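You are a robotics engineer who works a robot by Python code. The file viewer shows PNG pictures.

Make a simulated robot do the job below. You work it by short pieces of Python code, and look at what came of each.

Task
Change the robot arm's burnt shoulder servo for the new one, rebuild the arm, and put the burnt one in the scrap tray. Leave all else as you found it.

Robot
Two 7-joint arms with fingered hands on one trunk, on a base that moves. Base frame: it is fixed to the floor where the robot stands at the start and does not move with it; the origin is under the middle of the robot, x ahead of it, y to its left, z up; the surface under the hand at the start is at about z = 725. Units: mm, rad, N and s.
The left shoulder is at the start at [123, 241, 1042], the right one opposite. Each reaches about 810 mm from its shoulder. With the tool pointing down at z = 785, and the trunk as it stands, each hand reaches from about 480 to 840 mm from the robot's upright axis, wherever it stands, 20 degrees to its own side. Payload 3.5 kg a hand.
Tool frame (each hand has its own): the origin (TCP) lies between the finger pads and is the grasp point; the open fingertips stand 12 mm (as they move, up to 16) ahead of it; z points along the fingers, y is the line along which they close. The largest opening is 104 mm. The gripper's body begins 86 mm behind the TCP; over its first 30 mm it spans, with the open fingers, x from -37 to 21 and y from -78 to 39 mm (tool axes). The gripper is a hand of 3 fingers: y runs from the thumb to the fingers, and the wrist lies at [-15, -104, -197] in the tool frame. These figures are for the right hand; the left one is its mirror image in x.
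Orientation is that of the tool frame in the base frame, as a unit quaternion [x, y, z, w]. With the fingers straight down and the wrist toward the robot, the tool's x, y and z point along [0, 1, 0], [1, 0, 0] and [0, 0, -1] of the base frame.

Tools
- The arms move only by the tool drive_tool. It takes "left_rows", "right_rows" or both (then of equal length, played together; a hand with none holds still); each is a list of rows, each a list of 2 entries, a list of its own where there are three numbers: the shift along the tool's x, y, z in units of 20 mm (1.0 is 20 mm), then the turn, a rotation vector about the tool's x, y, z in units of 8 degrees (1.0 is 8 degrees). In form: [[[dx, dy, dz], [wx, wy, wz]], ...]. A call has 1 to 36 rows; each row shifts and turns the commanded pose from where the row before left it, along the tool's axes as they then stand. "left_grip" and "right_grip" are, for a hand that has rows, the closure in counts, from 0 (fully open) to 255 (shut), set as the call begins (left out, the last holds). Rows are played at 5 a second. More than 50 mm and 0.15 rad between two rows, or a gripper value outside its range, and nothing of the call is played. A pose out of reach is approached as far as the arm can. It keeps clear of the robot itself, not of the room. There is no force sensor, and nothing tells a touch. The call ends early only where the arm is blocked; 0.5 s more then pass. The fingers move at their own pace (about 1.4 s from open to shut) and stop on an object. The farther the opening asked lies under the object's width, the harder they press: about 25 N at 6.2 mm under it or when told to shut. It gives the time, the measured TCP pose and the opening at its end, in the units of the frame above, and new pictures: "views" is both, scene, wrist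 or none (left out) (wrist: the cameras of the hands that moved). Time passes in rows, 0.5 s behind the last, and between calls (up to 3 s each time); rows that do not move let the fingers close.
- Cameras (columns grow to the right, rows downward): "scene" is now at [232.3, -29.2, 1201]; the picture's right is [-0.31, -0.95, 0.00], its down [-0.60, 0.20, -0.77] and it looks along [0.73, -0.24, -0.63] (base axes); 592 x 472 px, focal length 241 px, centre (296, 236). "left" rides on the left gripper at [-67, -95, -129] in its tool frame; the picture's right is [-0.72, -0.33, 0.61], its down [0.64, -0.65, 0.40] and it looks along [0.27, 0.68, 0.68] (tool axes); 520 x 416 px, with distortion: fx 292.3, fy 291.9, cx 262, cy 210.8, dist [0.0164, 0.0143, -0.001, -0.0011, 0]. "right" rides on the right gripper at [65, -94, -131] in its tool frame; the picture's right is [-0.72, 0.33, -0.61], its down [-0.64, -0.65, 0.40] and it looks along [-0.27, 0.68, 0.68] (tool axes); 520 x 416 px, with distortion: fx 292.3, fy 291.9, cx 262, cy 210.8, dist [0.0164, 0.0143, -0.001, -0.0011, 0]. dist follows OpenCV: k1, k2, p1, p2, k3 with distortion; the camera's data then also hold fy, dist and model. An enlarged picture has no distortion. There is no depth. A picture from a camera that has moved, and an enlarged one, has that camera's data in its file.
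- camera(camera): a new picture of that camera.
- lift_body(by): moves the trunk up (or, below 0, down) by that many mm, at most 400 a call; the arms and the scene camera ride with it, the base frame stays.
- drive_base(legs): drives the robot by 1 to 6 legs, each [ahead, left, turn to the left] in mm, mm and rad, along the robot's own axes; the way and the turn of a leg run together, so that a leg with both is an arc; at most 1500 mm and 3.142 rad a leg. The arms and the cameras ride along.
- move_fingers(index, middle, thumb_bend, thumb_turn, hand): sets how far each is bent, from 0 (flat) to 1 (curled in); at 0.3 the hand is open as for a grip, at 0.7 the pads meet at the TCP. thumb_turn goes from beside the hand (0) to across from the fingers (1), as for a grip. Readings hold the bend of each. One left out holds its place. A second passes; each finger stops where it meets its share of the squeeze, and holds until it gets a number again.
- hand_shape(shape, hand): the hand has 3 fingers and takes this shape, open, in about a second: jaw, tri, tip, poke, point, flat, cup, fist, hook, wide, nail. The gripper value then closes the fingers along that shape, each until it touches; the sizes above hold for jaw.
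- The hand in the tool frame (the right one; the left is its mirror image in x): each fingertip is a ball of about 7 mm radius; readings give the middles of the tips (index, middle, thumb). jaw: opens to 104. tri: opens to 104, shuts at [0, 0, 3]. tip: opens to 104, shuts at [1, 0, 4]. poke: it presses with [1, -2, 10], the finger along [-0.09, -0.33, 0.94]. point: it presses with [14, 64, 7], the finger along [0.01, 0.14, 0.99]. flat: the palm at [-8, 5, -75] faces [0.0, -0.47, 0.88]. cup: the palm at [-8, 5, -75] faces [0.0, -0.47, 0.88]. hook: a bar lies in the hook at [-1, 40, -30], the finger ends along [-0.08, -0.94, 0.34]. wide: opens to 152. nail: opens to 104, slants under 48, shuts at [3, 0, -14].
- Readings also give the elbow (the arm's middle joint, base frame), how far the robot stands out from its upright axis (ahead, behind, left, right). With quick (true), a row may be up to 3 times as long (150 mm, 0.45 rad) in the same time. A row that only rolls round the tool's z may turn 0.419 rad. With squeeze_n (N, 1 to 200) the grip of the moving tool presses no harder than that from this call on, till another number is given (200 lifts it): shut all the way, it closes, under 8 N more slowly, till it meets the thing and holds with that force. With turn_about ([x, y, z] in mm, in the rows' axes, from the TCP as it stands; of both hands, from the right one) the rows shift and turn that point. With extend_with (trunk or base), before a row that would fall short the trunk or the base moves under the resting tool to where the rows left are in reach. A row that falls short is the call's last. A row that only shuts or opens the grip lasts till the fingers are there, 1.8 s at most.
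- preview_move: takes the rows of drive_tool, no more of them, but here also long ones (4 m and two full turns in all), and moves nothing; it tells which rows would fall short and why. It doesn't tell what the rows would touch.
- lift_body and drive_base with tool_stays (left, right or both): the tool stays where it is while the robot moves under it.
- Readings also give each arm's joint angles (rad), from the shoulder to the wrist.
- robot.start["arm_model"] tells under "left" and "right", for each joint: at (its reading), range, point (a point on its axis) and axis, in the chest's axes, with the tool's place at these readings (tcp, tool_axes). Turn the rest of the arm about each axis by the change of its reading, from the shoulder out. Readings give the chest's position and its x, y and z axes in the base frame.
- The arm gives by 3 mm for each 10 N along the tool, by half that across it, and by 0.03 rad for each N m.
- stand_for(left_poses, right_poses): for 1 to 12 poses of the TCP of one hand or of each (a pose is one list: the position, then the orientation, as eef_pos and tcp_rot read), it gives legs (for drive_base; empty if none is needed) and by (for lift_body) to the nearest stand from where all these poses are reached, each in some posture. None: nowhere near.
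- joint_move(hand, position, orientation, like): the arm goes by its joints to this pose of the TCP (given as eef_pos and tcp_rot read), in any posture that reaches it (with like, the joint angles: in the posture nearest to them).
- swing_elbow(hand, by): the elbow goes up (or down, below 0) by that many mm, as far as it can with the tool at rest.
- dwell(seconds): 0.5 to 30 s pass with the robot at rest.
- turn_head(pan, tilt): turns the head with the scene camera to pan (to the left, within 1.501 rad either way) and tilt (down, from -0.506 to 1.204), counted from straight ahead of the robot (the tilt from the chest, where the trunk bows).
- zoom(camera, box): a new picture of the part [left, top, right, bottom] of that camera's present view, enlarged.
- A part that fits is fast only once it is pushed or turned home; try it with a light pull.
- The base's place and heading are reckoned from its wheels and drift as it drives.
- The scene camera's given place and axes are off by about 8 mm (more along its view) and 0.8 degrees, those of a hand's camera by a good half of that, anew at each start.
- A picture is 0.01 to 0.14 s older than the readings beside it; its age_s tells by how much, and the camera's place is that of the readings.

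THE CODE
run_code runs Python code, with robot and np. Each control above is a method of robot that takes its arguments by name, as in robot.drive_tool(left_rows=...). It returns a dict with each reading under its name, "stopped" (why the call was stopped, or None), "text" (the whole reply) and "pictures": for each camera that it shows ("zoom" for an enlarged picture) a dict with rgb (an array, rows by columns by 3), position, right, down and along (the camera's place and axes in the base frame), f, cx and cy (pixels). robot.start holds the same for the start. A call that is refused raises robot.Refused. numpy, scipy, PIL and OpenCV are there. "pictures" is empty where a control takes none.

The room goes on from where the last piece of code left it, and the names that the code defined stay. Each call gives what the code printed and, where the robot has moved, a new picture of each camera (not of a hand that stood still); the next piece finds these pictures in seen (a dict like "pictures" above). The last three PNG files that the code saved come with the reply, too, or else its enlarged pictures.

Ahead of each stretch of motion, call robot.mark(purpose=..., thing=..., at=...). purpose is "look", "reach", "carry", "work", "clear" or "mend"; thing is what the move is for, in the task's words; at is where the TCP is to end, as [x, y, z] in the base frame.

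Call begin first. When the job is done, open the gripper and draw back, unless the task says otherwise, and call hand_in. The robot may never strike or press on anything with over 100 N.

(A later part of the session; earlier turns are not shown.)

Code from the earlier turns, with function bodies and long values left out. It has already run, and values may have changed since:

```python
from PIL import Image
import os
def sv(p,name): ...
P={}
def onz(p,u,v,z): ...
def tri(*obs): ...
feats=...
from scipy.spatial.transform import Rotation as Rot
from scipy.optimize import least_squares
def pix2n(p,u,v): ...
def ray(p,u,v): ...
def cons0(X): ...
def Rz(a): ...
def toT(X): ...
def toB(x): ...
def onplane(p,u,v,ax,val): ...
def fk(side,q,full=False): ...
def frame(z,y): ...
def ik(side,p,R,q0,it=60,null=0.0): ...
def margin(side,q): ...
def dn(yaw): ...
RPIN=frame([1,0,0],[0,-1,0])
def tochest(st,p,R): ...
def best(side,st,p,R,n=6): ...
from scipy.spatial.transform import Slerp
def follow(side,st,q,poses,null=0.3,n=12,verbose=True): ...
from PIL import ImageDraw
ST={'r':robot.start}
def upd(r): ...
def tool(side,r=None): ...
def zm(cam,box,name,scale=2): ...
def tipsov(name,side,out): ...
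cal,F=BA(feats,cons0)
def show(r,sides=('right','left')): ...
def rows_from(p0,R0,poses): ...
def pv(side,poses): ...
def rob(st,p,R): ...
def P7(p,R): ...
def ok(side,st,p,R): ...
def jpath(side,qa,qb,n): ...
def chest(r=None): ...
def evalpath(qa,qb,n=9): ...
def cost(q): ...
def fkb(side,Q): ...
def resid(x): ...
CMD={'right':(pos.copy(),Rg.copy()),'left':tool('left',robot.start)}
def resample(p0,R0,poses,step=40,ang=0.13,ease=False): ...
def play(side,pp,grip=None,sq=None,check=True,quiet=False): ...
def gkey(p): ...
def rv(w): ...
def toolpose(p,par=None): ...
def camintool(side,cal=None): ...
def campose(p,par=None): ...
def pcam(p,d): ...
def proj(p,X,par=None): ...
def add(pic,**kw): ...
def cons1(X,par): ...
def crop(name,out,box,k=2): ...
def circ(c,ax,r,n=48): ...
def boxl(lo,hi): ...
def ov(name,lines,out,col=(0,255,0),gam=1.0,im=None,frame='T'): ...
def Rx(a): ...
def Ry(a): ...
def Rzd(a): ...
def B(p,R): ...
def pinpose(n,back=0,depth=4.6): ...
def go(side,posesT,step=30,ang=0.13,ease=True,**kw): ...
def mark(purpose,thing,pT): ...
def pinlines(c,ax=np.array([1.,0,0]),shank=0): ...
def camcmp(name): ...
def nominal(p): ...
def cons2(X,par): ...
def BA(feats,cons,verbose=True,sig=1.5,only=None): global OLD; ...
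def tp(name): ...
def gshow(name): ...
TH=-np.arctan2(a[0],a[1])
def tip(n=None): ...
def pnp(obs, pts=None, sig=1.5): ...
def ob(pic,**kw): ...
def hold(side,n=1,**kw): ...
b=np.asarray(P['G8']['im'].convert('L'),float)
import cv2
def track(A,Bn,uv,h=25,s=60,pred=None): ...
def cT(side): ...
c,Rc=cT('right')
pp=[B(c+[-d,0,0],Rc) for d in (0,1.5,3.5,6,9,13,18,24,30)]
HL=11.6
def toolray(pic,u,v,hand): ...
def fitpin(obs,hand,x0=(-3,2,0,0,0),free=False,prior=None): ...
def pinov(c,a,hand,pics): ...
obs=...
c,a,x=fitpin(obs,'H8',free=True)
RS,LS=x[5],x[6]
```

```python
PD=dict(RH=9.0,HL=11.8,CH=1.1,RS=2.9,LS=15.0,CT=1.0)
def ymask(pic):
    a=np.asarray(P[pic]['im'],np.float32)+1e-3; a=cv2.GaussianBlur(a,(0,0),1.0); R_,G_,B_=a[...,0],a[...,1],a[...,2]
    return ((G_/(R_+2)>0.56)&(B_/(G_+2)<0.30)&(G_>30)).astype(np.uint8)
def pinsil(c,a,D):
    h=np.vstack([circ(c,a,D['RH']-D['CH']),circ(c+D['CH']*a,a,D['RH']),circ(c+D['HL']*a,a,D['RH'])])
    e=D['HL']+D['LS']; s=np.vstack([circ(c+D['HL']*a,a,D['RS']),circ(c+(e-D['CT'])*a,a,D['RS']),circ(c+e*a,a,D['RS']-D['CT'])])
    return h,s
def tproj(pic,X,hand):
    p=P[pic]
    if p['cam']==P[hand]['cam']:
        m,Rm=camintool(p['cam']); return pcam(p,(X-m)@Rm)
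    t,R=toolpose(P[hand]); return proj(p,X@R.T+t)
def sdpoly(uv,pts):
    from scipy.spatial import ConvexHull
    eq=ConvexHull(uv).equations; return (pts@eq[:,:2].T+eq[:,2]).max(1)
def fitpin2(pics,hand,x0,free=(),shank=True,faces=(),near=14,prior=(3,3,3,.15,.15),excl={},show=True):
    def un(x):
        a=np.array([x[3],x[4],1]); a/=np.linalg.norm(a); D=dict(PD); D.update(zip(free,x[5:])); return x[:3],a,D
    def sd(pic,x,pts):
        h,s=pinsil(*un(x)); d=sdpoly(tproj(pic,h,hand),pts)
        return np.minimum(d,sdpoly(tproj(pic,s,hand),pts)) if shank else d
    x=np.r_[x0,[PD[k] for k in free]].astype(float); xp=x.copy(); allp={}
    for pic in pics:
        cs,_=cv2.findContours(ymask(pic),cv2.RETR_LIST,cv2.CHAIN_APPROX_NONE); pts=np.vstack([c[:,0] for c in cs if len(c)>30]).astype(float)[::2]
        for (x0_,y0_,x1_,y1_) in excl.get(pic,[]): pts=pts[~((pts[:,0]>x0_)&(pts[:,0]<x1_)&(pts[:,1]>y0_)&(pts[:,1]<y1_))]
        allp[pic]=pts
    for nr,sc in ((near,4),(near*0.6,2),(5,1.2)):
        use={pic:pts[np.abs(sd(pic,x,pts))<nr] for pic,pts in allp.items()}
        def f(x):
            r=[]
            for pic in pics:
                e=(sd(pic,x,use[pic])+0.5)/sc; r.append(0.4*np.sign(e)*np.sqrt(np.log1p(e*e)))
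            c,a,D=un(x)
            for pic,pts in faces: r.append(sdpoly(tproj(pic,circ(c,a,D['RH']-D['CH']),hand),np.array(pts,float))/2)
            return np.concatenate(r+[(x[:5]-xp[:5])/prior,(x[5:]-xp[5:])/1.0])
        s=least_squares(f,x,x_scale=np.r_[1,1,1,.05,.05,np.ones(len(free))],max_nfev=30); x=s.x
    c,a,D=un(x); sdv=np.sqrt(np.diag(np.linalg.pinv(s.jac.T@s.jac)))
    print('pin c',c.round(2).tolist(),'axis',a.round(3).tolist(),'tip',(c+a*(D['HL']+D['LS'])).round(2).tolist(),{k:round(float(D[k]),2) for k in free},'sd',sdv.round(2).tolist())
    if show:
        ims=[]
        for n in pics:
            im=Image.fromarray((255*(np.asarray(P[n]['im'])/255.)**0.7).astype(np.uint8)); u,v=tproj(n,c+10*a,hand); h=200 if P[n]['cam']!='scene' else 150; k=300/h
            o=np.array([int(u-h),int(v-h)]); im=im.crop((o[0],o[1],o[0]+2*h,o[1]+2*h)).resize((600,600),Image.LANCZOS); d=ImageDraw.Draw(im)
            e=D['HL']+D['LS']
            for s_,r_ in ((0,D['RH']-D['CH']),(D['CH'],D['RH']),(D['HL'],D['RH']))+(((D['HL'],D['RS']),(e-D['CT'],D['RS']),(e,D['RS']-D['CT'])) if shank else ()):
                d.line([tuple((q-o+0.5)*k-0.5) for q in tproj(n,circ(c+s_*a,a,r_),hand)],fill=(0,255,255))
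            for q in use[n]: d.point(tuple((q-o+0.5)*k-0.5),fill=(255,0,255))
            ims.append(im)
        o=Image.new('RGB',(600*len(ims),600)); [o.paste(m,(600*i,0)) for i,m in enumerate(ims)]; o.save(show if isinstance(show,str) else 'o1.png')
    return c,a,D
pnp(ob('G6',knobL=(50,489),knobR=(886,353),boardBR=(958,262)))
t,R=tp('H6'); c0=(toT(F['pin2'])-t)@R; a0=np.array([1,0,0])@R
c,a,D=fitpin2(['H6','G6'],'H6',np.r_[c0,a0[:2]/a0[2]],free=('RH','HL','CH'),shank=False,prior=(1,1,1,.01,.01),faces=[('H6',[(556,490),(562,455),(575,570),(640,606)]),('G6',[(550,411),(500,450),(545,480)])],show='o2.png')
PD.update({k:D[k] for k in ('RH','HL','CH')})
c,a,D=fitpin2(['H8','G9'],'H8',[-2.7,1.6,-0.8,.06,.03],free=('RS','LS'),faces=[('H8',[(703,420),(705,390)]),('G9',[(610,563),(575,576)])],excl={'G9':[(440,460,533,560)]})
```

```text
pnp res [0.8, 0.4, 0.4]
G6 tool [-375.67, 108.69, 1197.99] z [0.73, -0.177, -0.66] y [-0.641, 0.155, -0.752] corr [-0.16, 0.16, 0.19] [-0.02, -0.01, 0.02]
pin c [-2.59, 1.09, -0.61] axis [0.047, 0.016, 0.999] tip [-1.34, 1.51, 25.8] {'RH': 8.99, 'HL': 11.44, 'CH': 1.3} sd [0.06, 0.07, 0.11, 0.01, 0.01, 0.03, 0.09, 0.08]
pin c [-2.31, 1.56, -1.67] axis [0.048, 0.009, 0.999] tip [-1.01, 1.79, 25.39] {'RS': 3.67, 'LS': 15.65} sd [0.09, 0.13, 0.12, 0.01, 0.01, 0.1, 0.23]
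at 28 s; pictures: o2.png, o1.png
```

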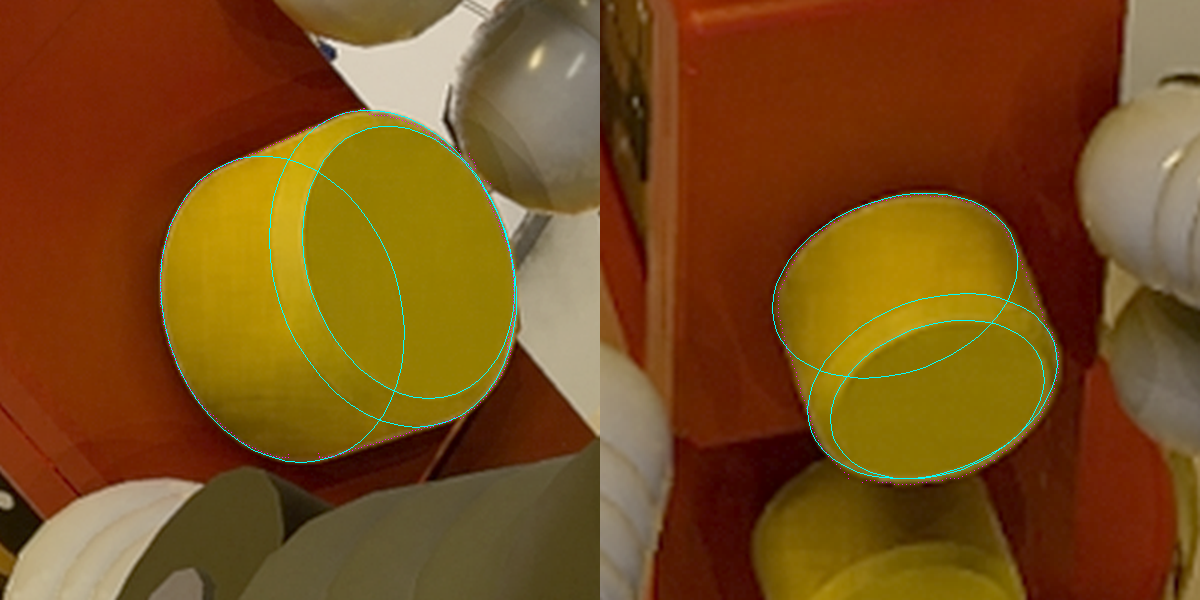

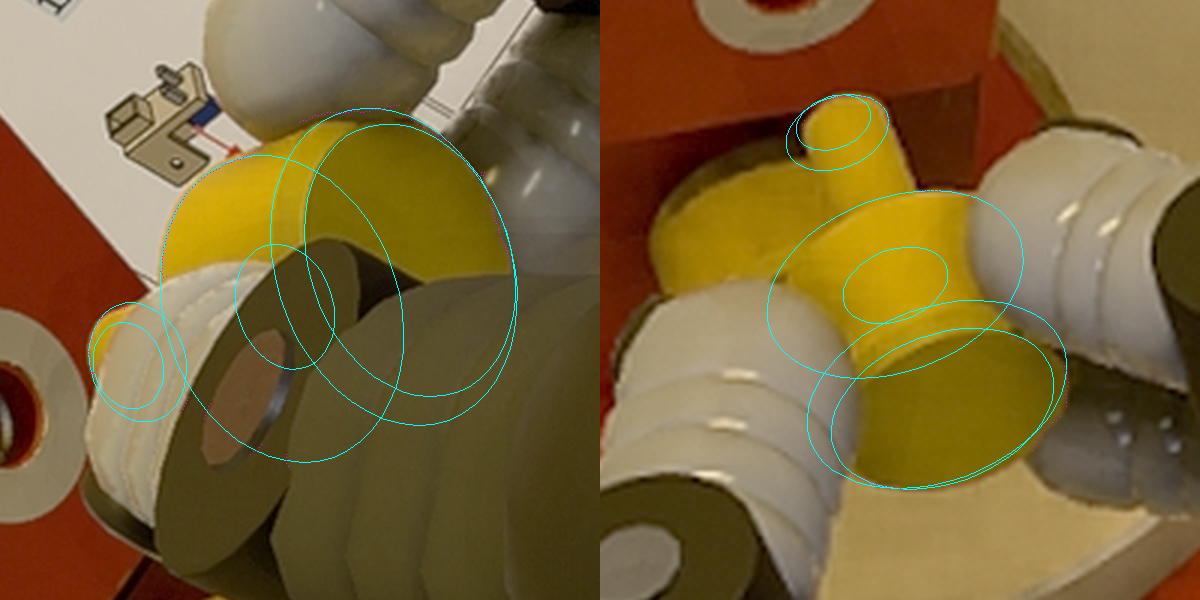

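```python
PD.update(RS=3.0,LS=15.6)
pc_,pa_,_=fitpin2(['H8','G9'],'H8',[-2.4,1.6,-1.2,.06,.02],faces=[('H8',[(703,420),(705,390)]),('G9',[(610,563),(575,576)])],excl={'G9':[(440,460,533,560)]},show=False)
PIN2_FIRST=(pc_.copy(),pa_.copy())
HS=np.array([[0,0,5,18],[0,-25,-20,12],[0,-30,-50,22],[-2.5,35,-20,22],[-2.5,40,-50,24],[-5,0,-85,35],[-8,-25,-105,40],[-15,-55,-135,46],[-15,-80,-166,45],[-15,-104,-197,55],[65,-97,-138,28],[50,-125,-165,18]],float)
OBS={'tower':([-36,-16,800],[24,31,1095]),'jaws':([-25,-103,1030],[25,0,1075]),'base':([-55,-80,738],[55,80,812]),'board':([-90,-119,726],[90,119,741]),'servo':([-100,-235,726],[-55,-196,779]),'rack':([8,-410,726],[55,-170,747]),'sheet':([190,-600,726],[400,-170,990]),'table':([-198,-800,690],[440,680,726])}
def clear(side,pp,skip=()):
    H=HS*[1 if side=='right' else -1,1,1,1]; out={}
    for i,(p,R) in enumerate(pp):
        X=toT(H[:,:3]@R.T+p)
        for k,(lo,hi) in OBS.items():
            if k in skip: continue
            d=np.linalg.norm(np.maximum(np.maximum(np.array(lo)-X,X-np.array(hi)),0),axis=1)-H[:,3]
            if k not in out or d.min()<out[k][0]: out[k]=(round(float(d.min())),i,int(d.argmin()))
    print('clear',{k:v for k,v in out.items() if v[0]<60})
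def align(R,a,target):
    # smallest turn of R that brings the tool vector a onto target
    v=R@a; ax=np.cross(v,target); s=np.linalg.norm(ax)
    return R if s<1e-9 else rv(ax/s*np.arctan2(s,v@target))@R
def curve(side,way,Rend,n=40,r0=0.0,r1=1.0,start=None):
    # smooth path (T axes) through way points, turning from the present orientation to Rend between fractions r0 and r1
    from scipy.interpolate import PchipInterpolator
    p0,R0=cT(side) if start is None else start; W=np.array([p0]+[np.array(w,float) for w in way]); s=np.r_[0,np.cumsum(np.linalg.norm(np.diff(W,axis=0),axis=1))]; s/=s[-1]
    f=PchipInterpolator(s,W); sl=Slerp([0,1],Rot.from_matrix([R0,Rend]))
    return [(f(t),sl(float(np.clip((t-r0)/(r1-r0),0,1))).as_matrix()) for t in np.linspace(0,1,n+1)[1:]]
def plan(side,posesT,step=30,ang=0.13,skip=()):
    pp=resample(*CMD[side],[B(*x) for x in posesT],step=step,ang=ang,ease=True); print('rows',len(pp)); clear(side,pp,skip); return pp
h1=toT(F['h1']); print(h1,toT(F['h2']))
RK=align(dn(10),pa_,np.array([0,0,-1.])); tipT=pc_+pa_*(PD['HL']+PD['LS'])
tgt=h1+[0,0,10]-RK@tipT; print(tgt)
pp=plan('right',curve('right',[[-70,-50,855],[-40,-140,850],tgt+[-4,2,35],tgt],RK,r1=0.9))
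print(pv('right',pp)['text'][:100])
```

```text
pin c [-2.5, 1.56, -1.43] axis [0.066, 0.03, 0.997] tip [-0.72, 2.37, 25.54] {} sd [0.08, 0.11, 0.11, 0.0, 0.01]
[  34.5 -191.4  746.9] [  32.2 -231.3  746.9]
[  32.5 -189.3  782.4]
rows 20
clear {'tower': (8, 0, 0), 'jaws': (58, 17, 9), 'base': (18, 0, 0), 'servo': (56, 19, 1), 'rack': (12, 19, 0), 'table': (33, 19, 0)}
every row is in reach
right fingertips at the last pose, as now bent (base frame): [[754.0, -175.0,
at 28 s; pictures: scene
```

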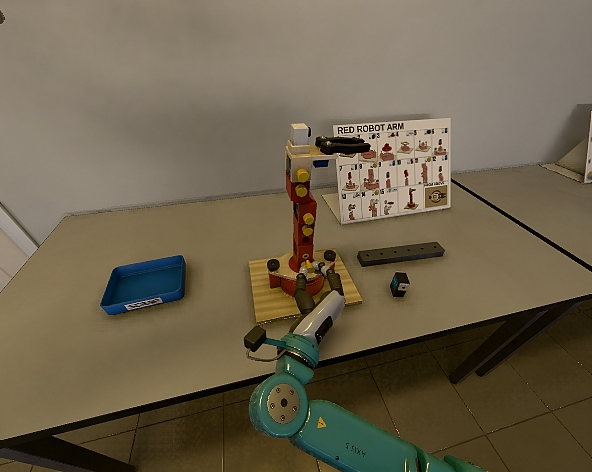

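```python
mark('carry','upper shoulder pin to the pin rack',tgt-[0,0,25])
r=play('right',pp)
zm('right',[130,190,310,334],'J0'); zm('scene',[335,215,425,287],'K0')
```

```text
t 32.1 stopped None base [295.7, 389.7, -0.515] chest [385.5, 338.9, 1047.7]
right T [  33.7 -187.   782.2] z [-0.018, -0.072, -0.997] y [0.985, 0.171, -0.03] w 13.9 tips [[5.9, 12.4, 1.3], [-12.1, 14.6, 3.3], [0.1, -9.4, 2.4]] 
   q [1.377, 0.792, -1.03, 1.536, 0.944, -1.175, 0.374] elbow [-316.7 -322.5  946.7]
   rows 20 meas-cmd (T axes) [1.22, 2.35, -0.19] deg [-0.1, -0.01, -0.08]
at 32 s; pictures: scene, right, J0.png, K0.png
```

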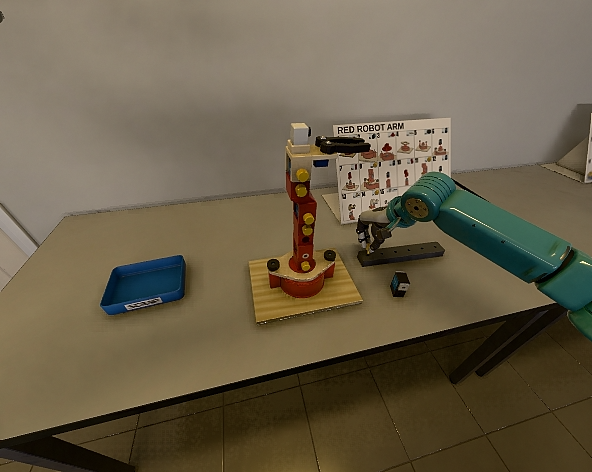

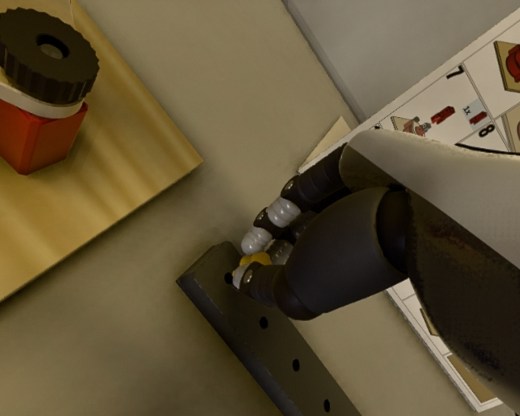

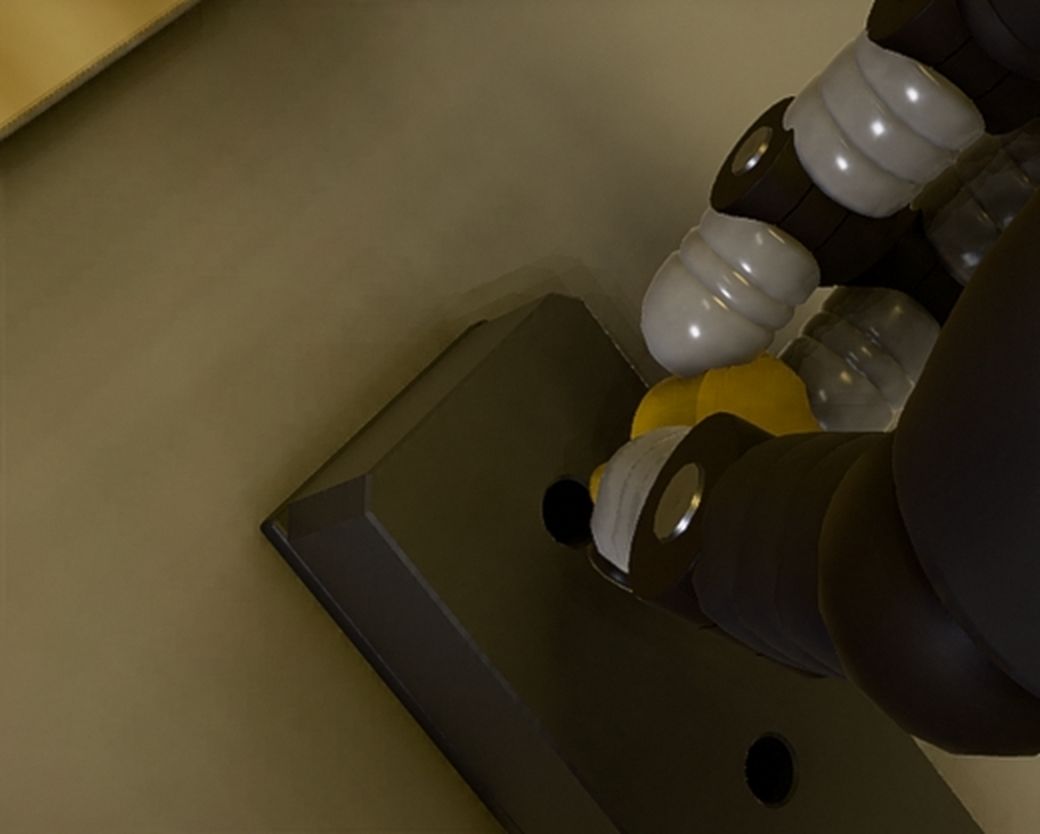

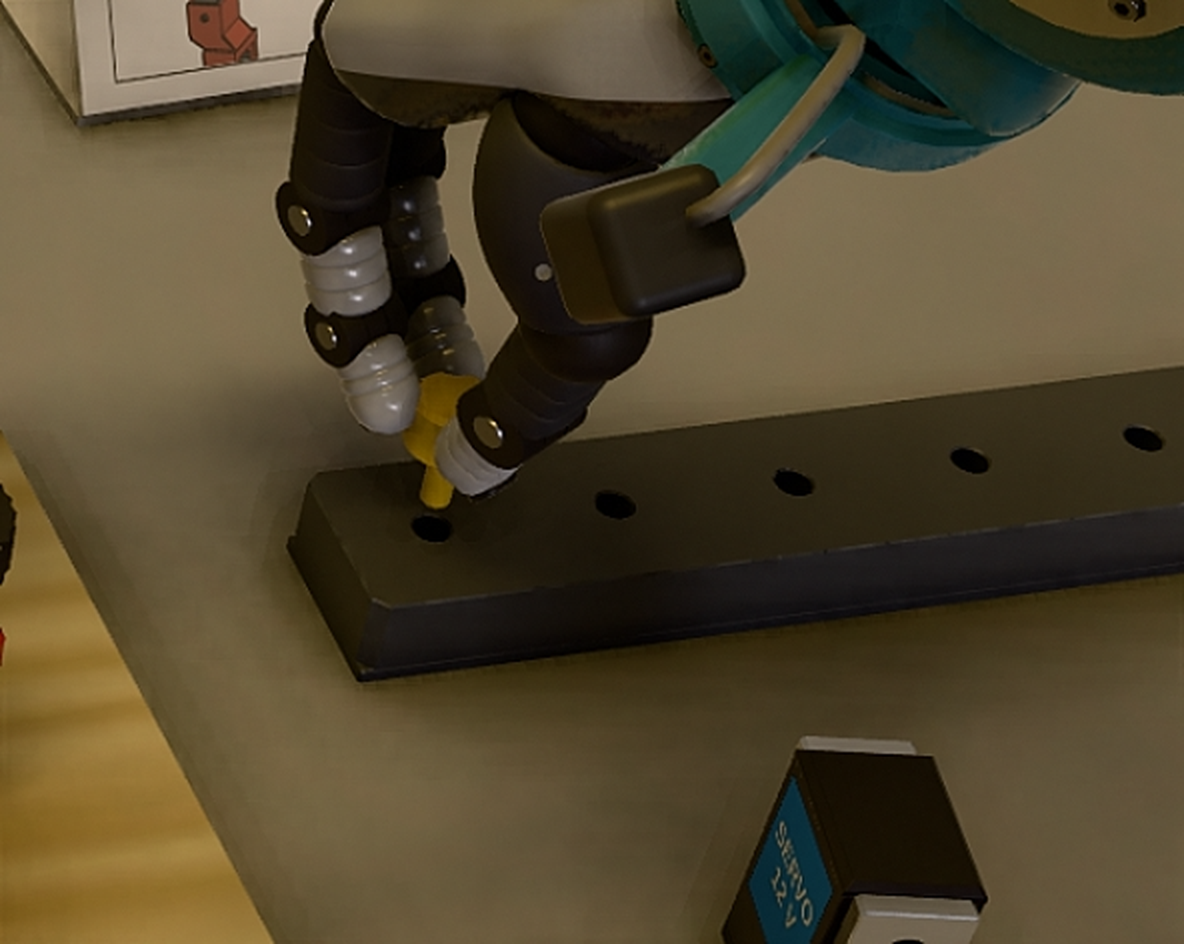

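```python
zm('right',[0,5,230,189],'J1'); zm('right',[235,300,380,416],'J2')
```

```text
at 32 s; pictures: J1.png, J2.png
```

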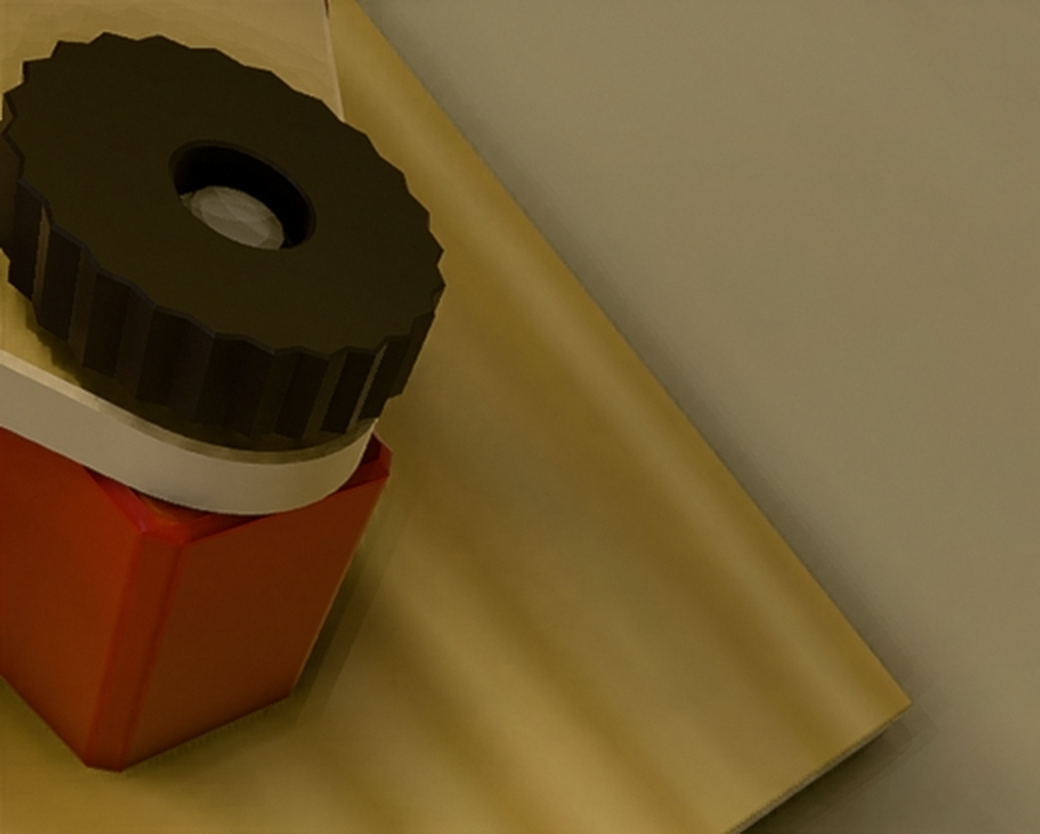

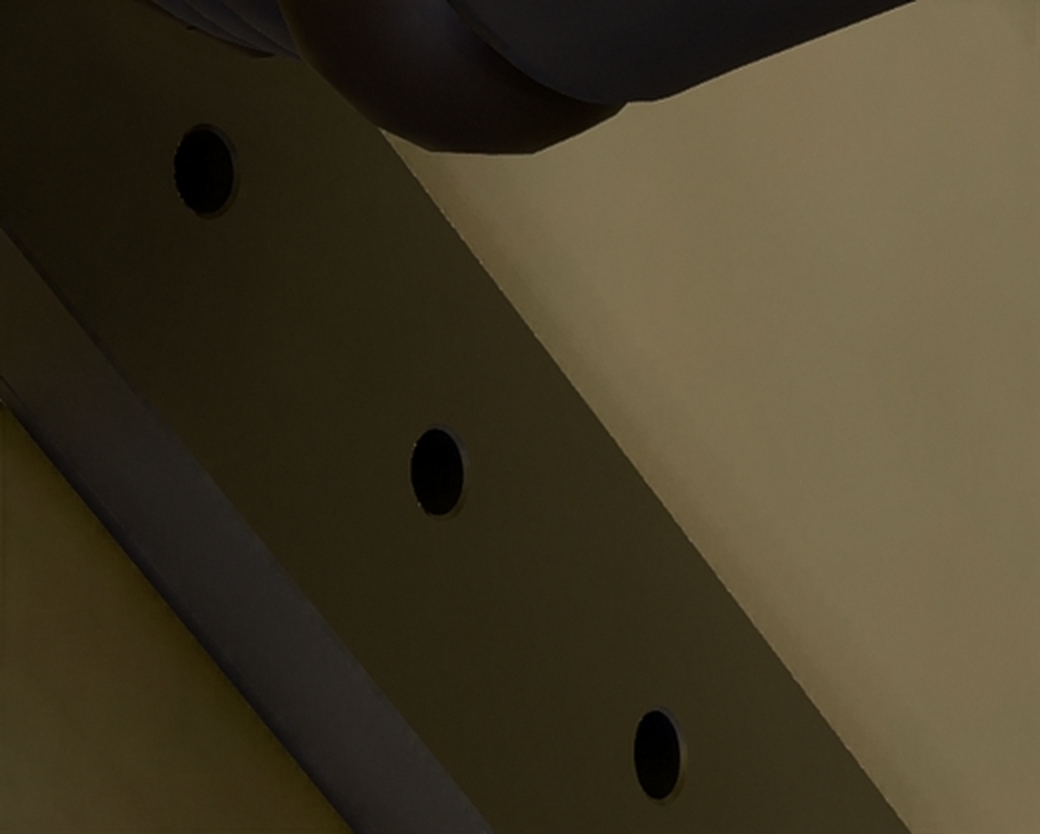

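```python
add('J0',h1=(569,512),h2=(770,770)); add('J1',knobR=(244,197),boardBR=(911,704)); add('J2',h2=(206,171),h3=(439,472),h4=(659,755))
add('K0',h1=(432,528),h2=(615,505),h3=(794,483),h4=(970,461),h5=(1143,438),svBLt=(797,749),svBRt=(933,756),gBL=(116,82))
add('H8',d1=(231,659),d2=(261,642),d3=(323,715),d4=(352,773),d5=(386,746),skBLt=(287,828))
feats['pin5']=[o for o in feats['pin5'] if o[0]!='H1']
BA(feats,cons2,only=['pin1','pin2','h1','h2','h4','knobR','boardBR','svFRb','svBLt'])
gshow('J0'); print('cmd',cT('right')[0])
pc_,pa_,_=fitpin2(['J0','K0'],'J0',[-2.5,1.6,-1.4,.066,.03],faces=[('J0',[(697,410),(699,390)])],prior=(2,2,1,.1,.1),near=10)
t,R=tp('J0'); tipT=pc_+pa_*(PD['HL']+PD['LS']); print('tip-hole',t+R@tipT-toT(F['h1']),'axis',(R@pa_).round(3).tolist())
```

```text
scene [ 1.3 -6.1  5.9] [1.28, 0.14, -0.61] sd [0.7 0.7 1.1]
right [0.4 3.  1.6] [0.04, -0.07, -0.38] sd [0.3 0.4 0.9]
left [-6.5 -3.4  1.7] [0.17, 0.05, -0.41] sd [1.1 1.1 1.1]
old [ 0.6 -0.8] 0.34 cost 89.3
boardBR [  89.8 -119.4  740. ] [0.4, 1.7, 1.3, 2.2, 1.2, 0.1, 0.5]
knobR [  0.8 -65.9 811.8] [0.3, 0.6, 2.1, 2.4, 0.4, 0.9, 0.4, 0.3]
pin1 [-31.    0.1 814.4] [1.3, 0.3, 0.6, 1.1, 0.9, 0.1]
pin2 [-35.3  -0.  843.3] [0.5, 0.3, 1.9, 1.3, 0.4, 0.9, 0.8, 0.4, 0.6]
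h1 [  34.9 -191.5  747. ] [0.4, 0.2, 2.0, 0.3, 0.6, 0.8]
h2 [  32.7 -231.4  747. ] [0.7, 0.1, 0.4, 0.9, 0.6, 0.6]
h4 [  28.5 -311.2  747. ] [0.8, 0.9, 0.1, 0.3, 0.7]
svFRb [ -95.  -223.3  726.5] [0.4, 1.3, 0.8]
svBLt [ -58.  -209.5  777.5] [0.4, 0.5, 0.6, 0.7]
J0 tool [33.35, -186.52, 781.38] z [-0.017, -0.072, -0.997] y [0.985, 0.171, -0.029] corr [-0.3, 0.28, -0.16] [0.01, 0.0, 0.0]
cmd [  32.5 -189.3  782.4]
pin c [-2.14, 0.93, -2.0] axis [0.017, -0.005, 1.0] tip [-1.68, 0.78, 25.04] {} sd [0.27, 0.51, 0.48, 0.01, 0.01]
tip-hole [-0.9  1.6  9.5] axis [-0.025, -0.056, -0.998]
at 32 s; pictures: o1.png
```

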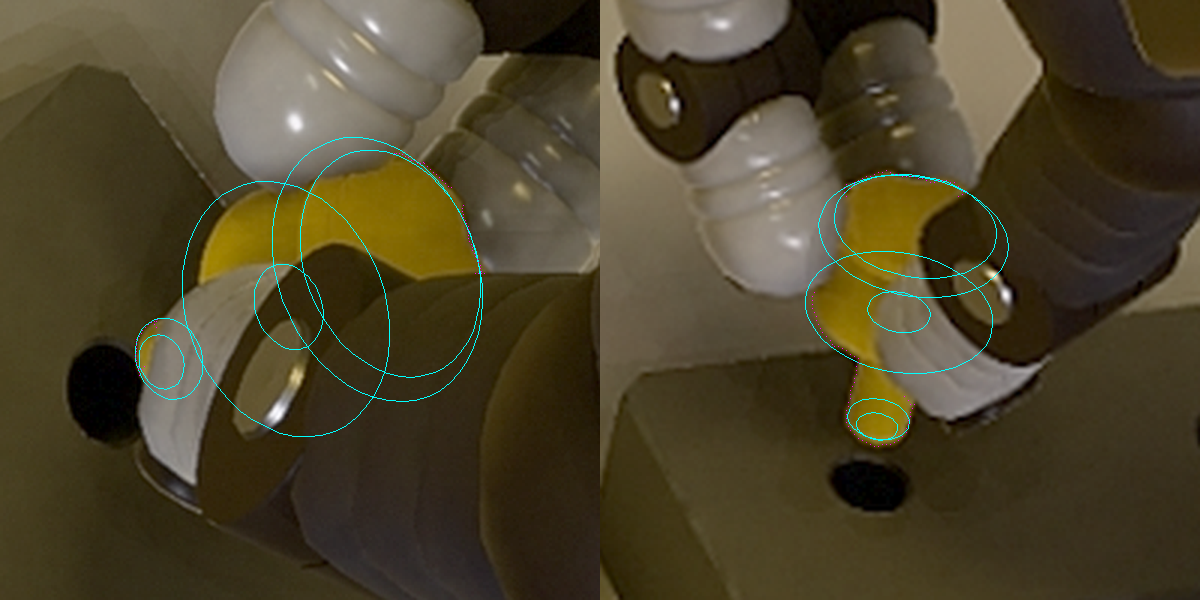

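```python
def ymask(pic):
    a=np.asarray(P[pic]['im'],np.float32)+1e-3; a=cv2.GaussianBlur(a,(0,0),0.8); R_,G_,B_=a[...,0],a[...,1],a[...,2]
    return ((G_/(R_+2)>0.56)&(B_/(G_+2)<0.35)&(G_-B_>42)).astype(np.uint8)
print(np.asarray(P['J0']['im'])[415,[615,625,632,640,650,720]].tolist(),np.asarray(P['K0']['im'])[490,[415,420,424,435,450,455]].tolist())
pc_,pa_,_=fitpin2(['J0','K0'],'J0',[-2.6,1.6,-2.2,.03,.0],faces=[('J0',[(697,410),(699,390)])],prior=(2,2,1,.1,.1),near=14)
t,R=tp('J0'); tipT=pc_+pa_*(PD['HL']+PD['LS']); print('tip-hole',t+R@tipT-toT(F['h1']),'axis',(R@pa_).round(3).tolist())
```

```text
[[24, 20, 6], [23, 18, 4], [23, 13, 0], [125, 93, 0], [126, 96, 0], [25, 15, 0]] [[20, 15, 3], [47, 33, 4], [81, 57, 2], [107, 79, 0], [109, 86, 14], [15, 6, 0]]
pin c [-2.28, 0.82, -1.8] axis [0.012, 0.004, 1.0] tip [-1.95, 0.92, 25.24] {} sd [0.27, 0.53, 0.53, 0.01, 0.01]
tip-hole [-0.7  1.4  9.3] axis [-0.016, -0.059, -0.998]
at 32 s; pictures: o1.png
```

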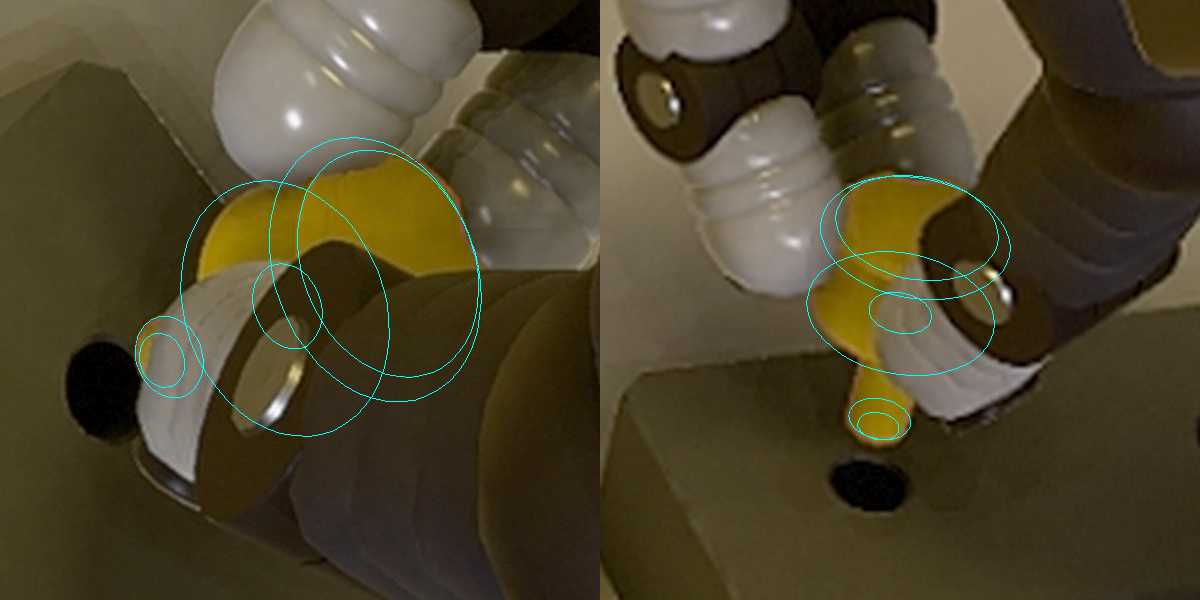

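```python
pc_,pa_,_=fitpin2(['J0','K0'],'J0',[-2.8,2.2,-2.6,.03,-.02],faces=[('J0',[(697,410),(699,390)])],prior=(2,2,1,.1,.1),near=14,excl={'J0':[(668,330,830,412)],'K0':[(400,360,500,430)]})
t,R=tp('J0'); tipT=pc_+pa_*(PD['HL']+PD['LS']); print('tip-hole',t+R@tipT-toT(F['h1']),'axis',(R@pa_).round(3).tolist())
```

```text
pin c [-2.57, -0.3, -1.87] axis [0.024, 0.046, 0.999] tip [-1.92, 0.95, 25.14] {} sd [0.32, 0.54, 0.56, 0.01, 0.02]
tip-hole [-0.7  1.4  9.4] axis [0.024, -0.041, -0.999]
at 32 s; pictures: o1.png
```

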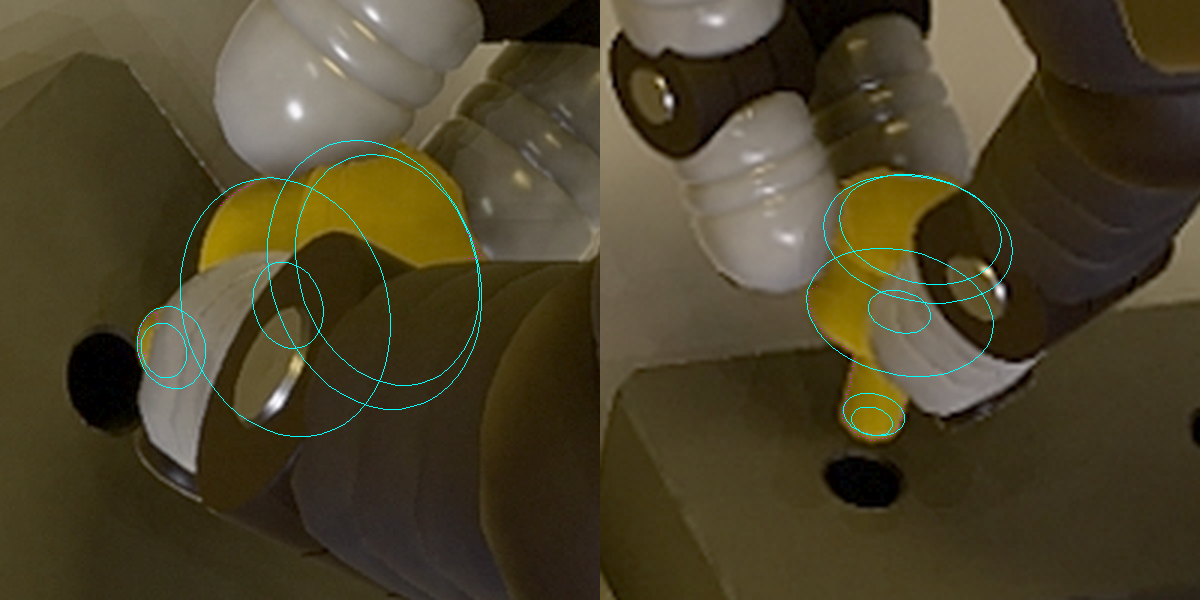

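```python
zm('right',[210,235,290,299],'J3'); zm('scene',[352,232,392,264],'K1')
def gam(name,g=0.6,out=None): Image.fromarray((255*(np.asarray(P[name]['im'])/255.)**g).astype(np.uint8)).save(out or name+'.png')
gam('J3');gam('K1')
```

```text
at 32 s; pictures: J3.png, K1.png
```

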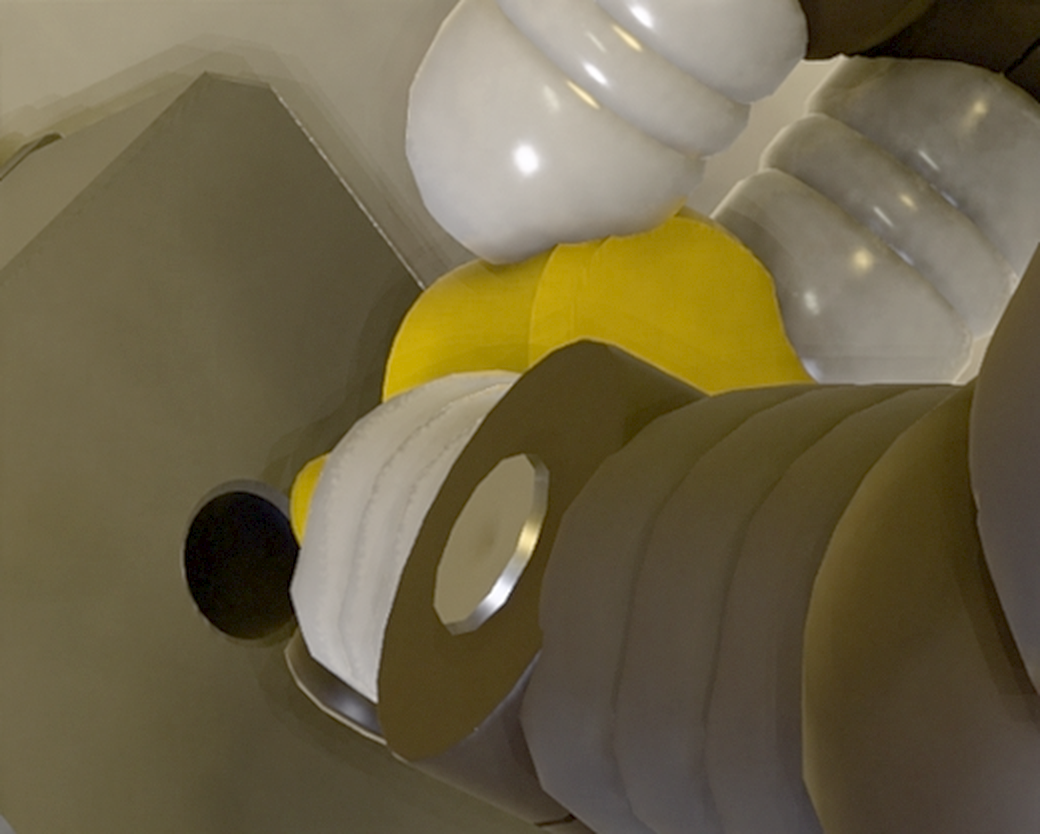

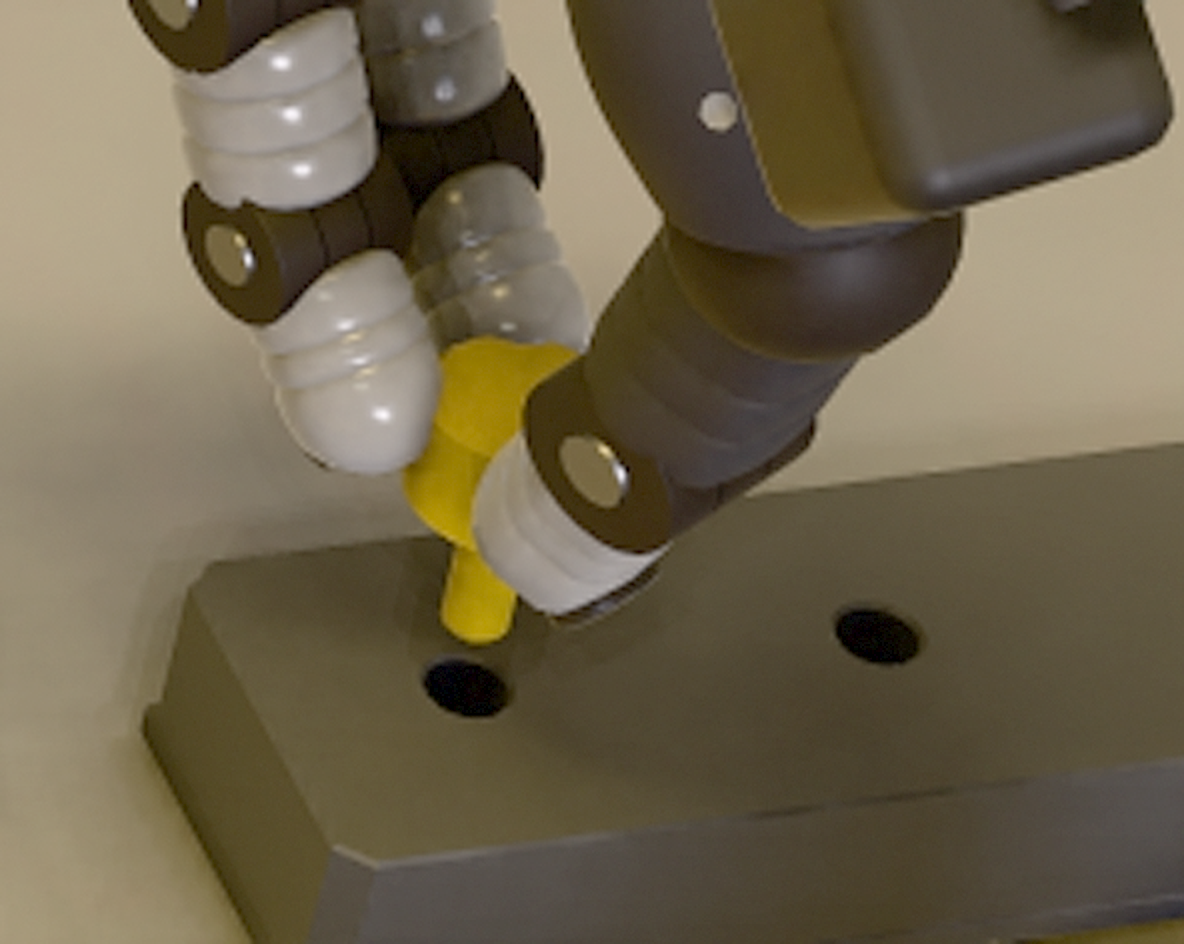

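```python
HL=11.44; RS=3.0; LS=16.5
obsJ=[('J3','cham',[(528,360),(531,310),(545,265),(715,222),(765,272)]),('J3','face',[(573,335),(579,290)]),('J3','base',[(383,398),(392,345),(420,295)]),('J3','tip',[(290,505),(297,476)]),
      ('K1','base',[(404,485),(425,522),(458,544)]),('K1','shank',[(452,560),(443,600),(515,605)]),('K1','tip',[(478,643)]),('K1','cham',[(490,338)]),('K1','face',[(450,441),(475,453)])]
c,a,x=fitpin(obsJ,'J0',x0=(-2.7,2,-2,.04,0),free=True,prior=[1,1.5,2,.1,.1])
t,R=tp('J0'); print('tip-hole',t+R@(c+a*(HL+x[6]))-toT(F['h1']),(R@a).round(3).tolist())
obsH=[('H8','face',[(703,420),(705,390)]),('H8','cham',[(683,420),(686,385),(838,440),(828,398),(805,365)]),('H8','base',[(607,440),(612,412),(630,385)]),('H8','tip',[(559,497),(565,477)]),
     ('G9','face',[(610,563),(610,638),(575,576)]),('G9','cham',[(665,588)]),('G9','base',[(590,492),(545,510)]),('G9','shank',[(538,474),(548,500),(578,461),(588,487)]),('G9','tip',[(553,444)])]
pnp(ob('G9',knobL=(50,489),knobR=(886,354),boardBR=(958,263)))
c2,a2,x2=fitpin(obsH,'H8',x0=(-2.7,2,-1,.05,0),free=True)
print('hole dia',np.linalg.norm(onz('J3',243,491,747)-onz('J3',250,639,747)))
```

```text
pin c [-4.73, 2.54, 0.03] axis [0.074, -0.017, 0.997] [3.09, 16.15] tip [-2.66, 2.06, 27.89] sd [0.2, 0.4, 0.4, 0.01, 0.01, 0.1, 0.35] 
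res [0.05, 0.02, -0.01, -0.12, -0.05, 0.32, 0.19, 0.02, -0.03, -0.05, -0.01, -0.48, 0.23, -0.02, -0.12, -0.07, -0.09, 0.02, 0.04, 0.0, -2.02, -1.81]
tip-hole [0.5 0.7 7.1] [-0.047, -0.002, -0.999]
pnp res [1.1, 0.5, 0.5]
G9 tool [-375.86, 108.71, 1198.27] z [0.731, -0.177, -0.66] y [-0.641, 0.154, -0.752] corr [-0.09, 0.09, 0.07] [-0.04, -0.02, 0.04]
pin c [-2.63, 1.76, -1.16] axis [0.096, 0.037, 0.995] [2.93, 15.85] tip [0.07, 2.78, 26.63] sd [0.2, 0.17, 0.24, 0.01, 0.01, 0.09, 0.67] 
res [-0.02, -0.25, 0.04, -0.2, 0.27, 0.06, 0.16, 0.1, 0.05, 0.27, -0.24, -0.13, -0.06, -0.25, 0.12, 0.0, -0.02, 0.25, -0.02, -0.21, -0.04, 0.1, 0.51]
hole dia 7.49508332080619
at 32 s; pictures: none, as the robot has not moved
```

```python
c,Rc=cT('right'); c=c+[0.0,-1.05,0]
pp=[B(c+[0,0,-d],Rc) for d in (2,5,8,11,15,19,21.5)]
r=play('right',pp)
zm('right',[200,215,310,303],'J4'); zm('scene',[345,228,400,272],'K2',scale=1.5); gam('J4'); gam('K2')
```

```text
t 34.0 stopped None base [295.7, 389.7, -0.515] chest [385.6, 339.0, 1047.7]
right T [  33.3 -190.7  762.1] z [-0.018, -0.072, -0.997] y [0.985, 0.17, -0.03] w 14.0 tips [[5.9, 10.9, 2.6], [-10.2, 15.5, 3.3], [-0.1, -9.4, 2.1]] 
   q [1.339, 0.787, -1.035, 1.51, 0.923, -1.127, 0.367] elbow [-319.8 -321.7  937.8]
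   rows 7 meas-cmd (T axes) [0.82, -0.3, 1.21] deg [-0.1, -0.02, -0.15]
at 34 s; pictures: scene, right, J4.png, K2.png
```

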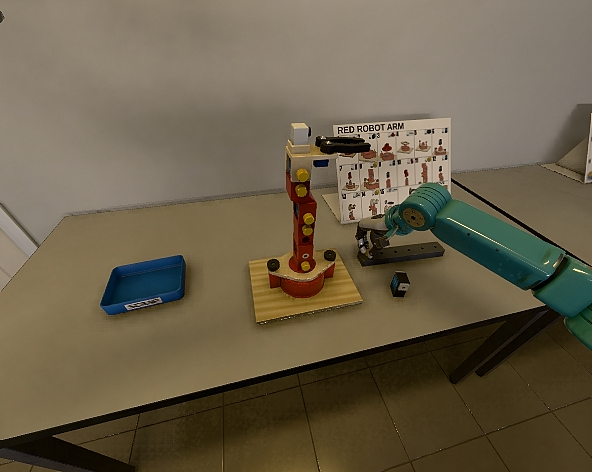

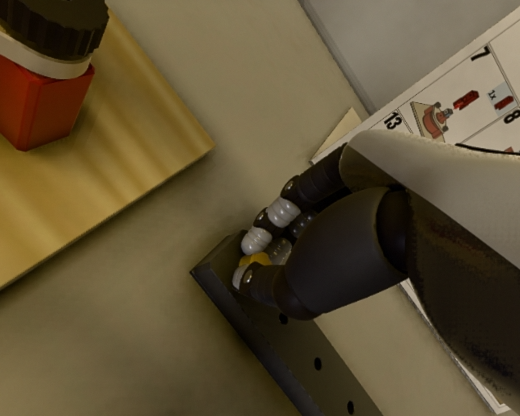

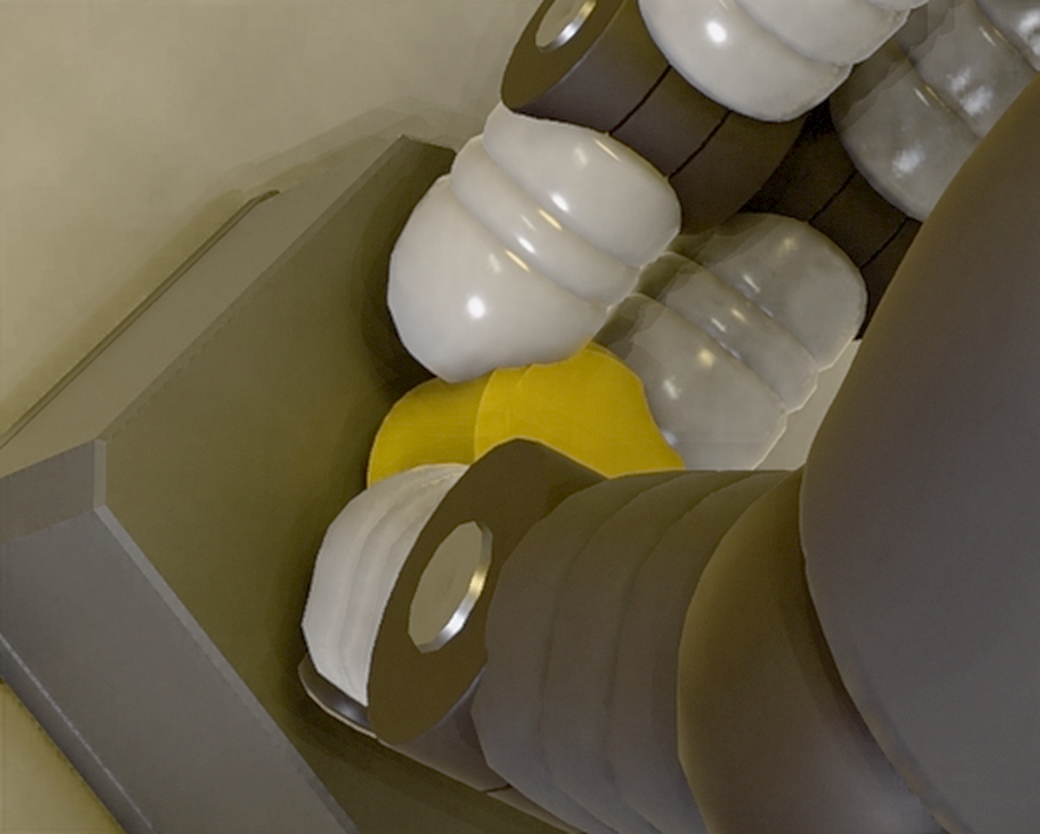

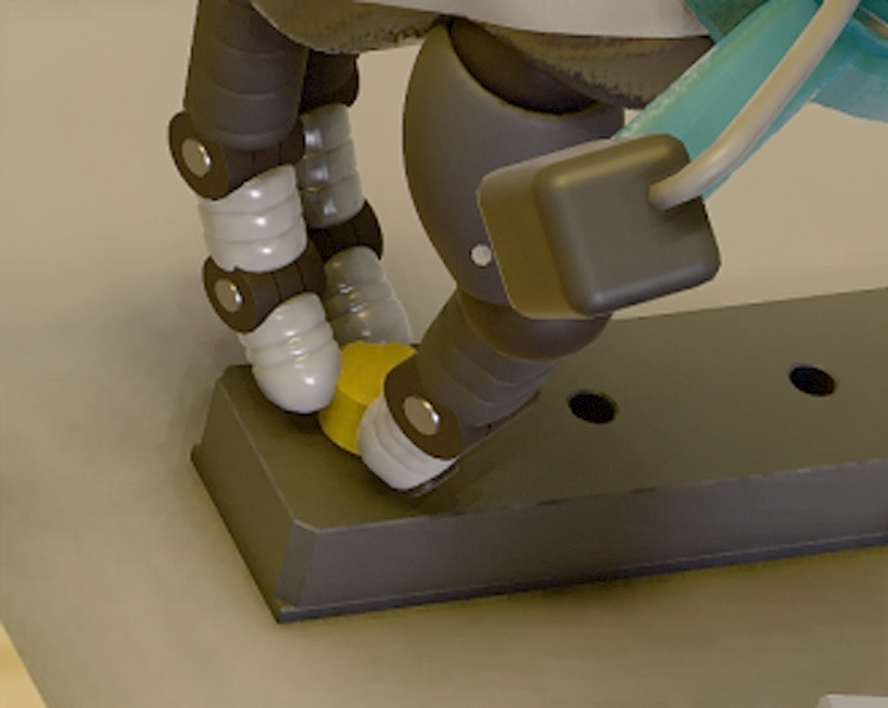

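```python
pnp(ob('K2',h2=(594,407),h3=(813,380)))
P['Jf']=dict(seen['right'],cam='right',r=P['J4']['r'],im=Image.fromarray(seen['right']['rgb']),scale=1)
pnp(ob('Jf',boardBR=(214,149),h3=(318.3,364),h4=(350,407.5)),sig=0.5); print('cmd',cT('right')[0])
RACK1=cT('right')
GRASP=np.array([-3.0,0,906])
ppL=plan('left',curve('left',[[-70,220,1060],[-85,70,935],[-70,4,907],GRASP+[-50,0,0]],RPIN,r1=0.85),step=36,ang=0.14)
tailL=[B(GRASP,RPIN),B(GRASP+[0,0,45],RPIN),B([10,210,955],RPIN),B(GRASP+[0,0,45],RPIN),B(GRASP,RPIN),B(GRASP+[-70,0,0],RPIN)]
print(pv('left',ppL+tailL)['text'][:300])
```

```text
pnp res [0.8, 0.7]
K2 tool [-375.46, 108.73, 1197.42] z [0.73, -0.177, -0.66] y [-0.642, 0.155, -0.751] corr [-0.05, 0.17, -0.08] [0.02, 0.01, 0.01]
pnp res [2.8, 1.1, 0.1]
Jf tool [33.41, -187.87, 761.5] z [-0.016, -0.071, -0.997] y [0.985, 0.169, -0.028] corr [-0.0, 1.82, 0.14] [0.07, -0.03, -0.05]
cmd [  32.5 -190.4  760.9]
rows 19
clear {'tower': (-6, 18, 0)}
every row is in reach
left fingertips at the last pose, as now bent (base frame): [[700.0, -15.0, 899.0], [700.0, -16.0, 916.0], [747.0, 92.0, 906.0]]
at 34 s; pictures: scene
```

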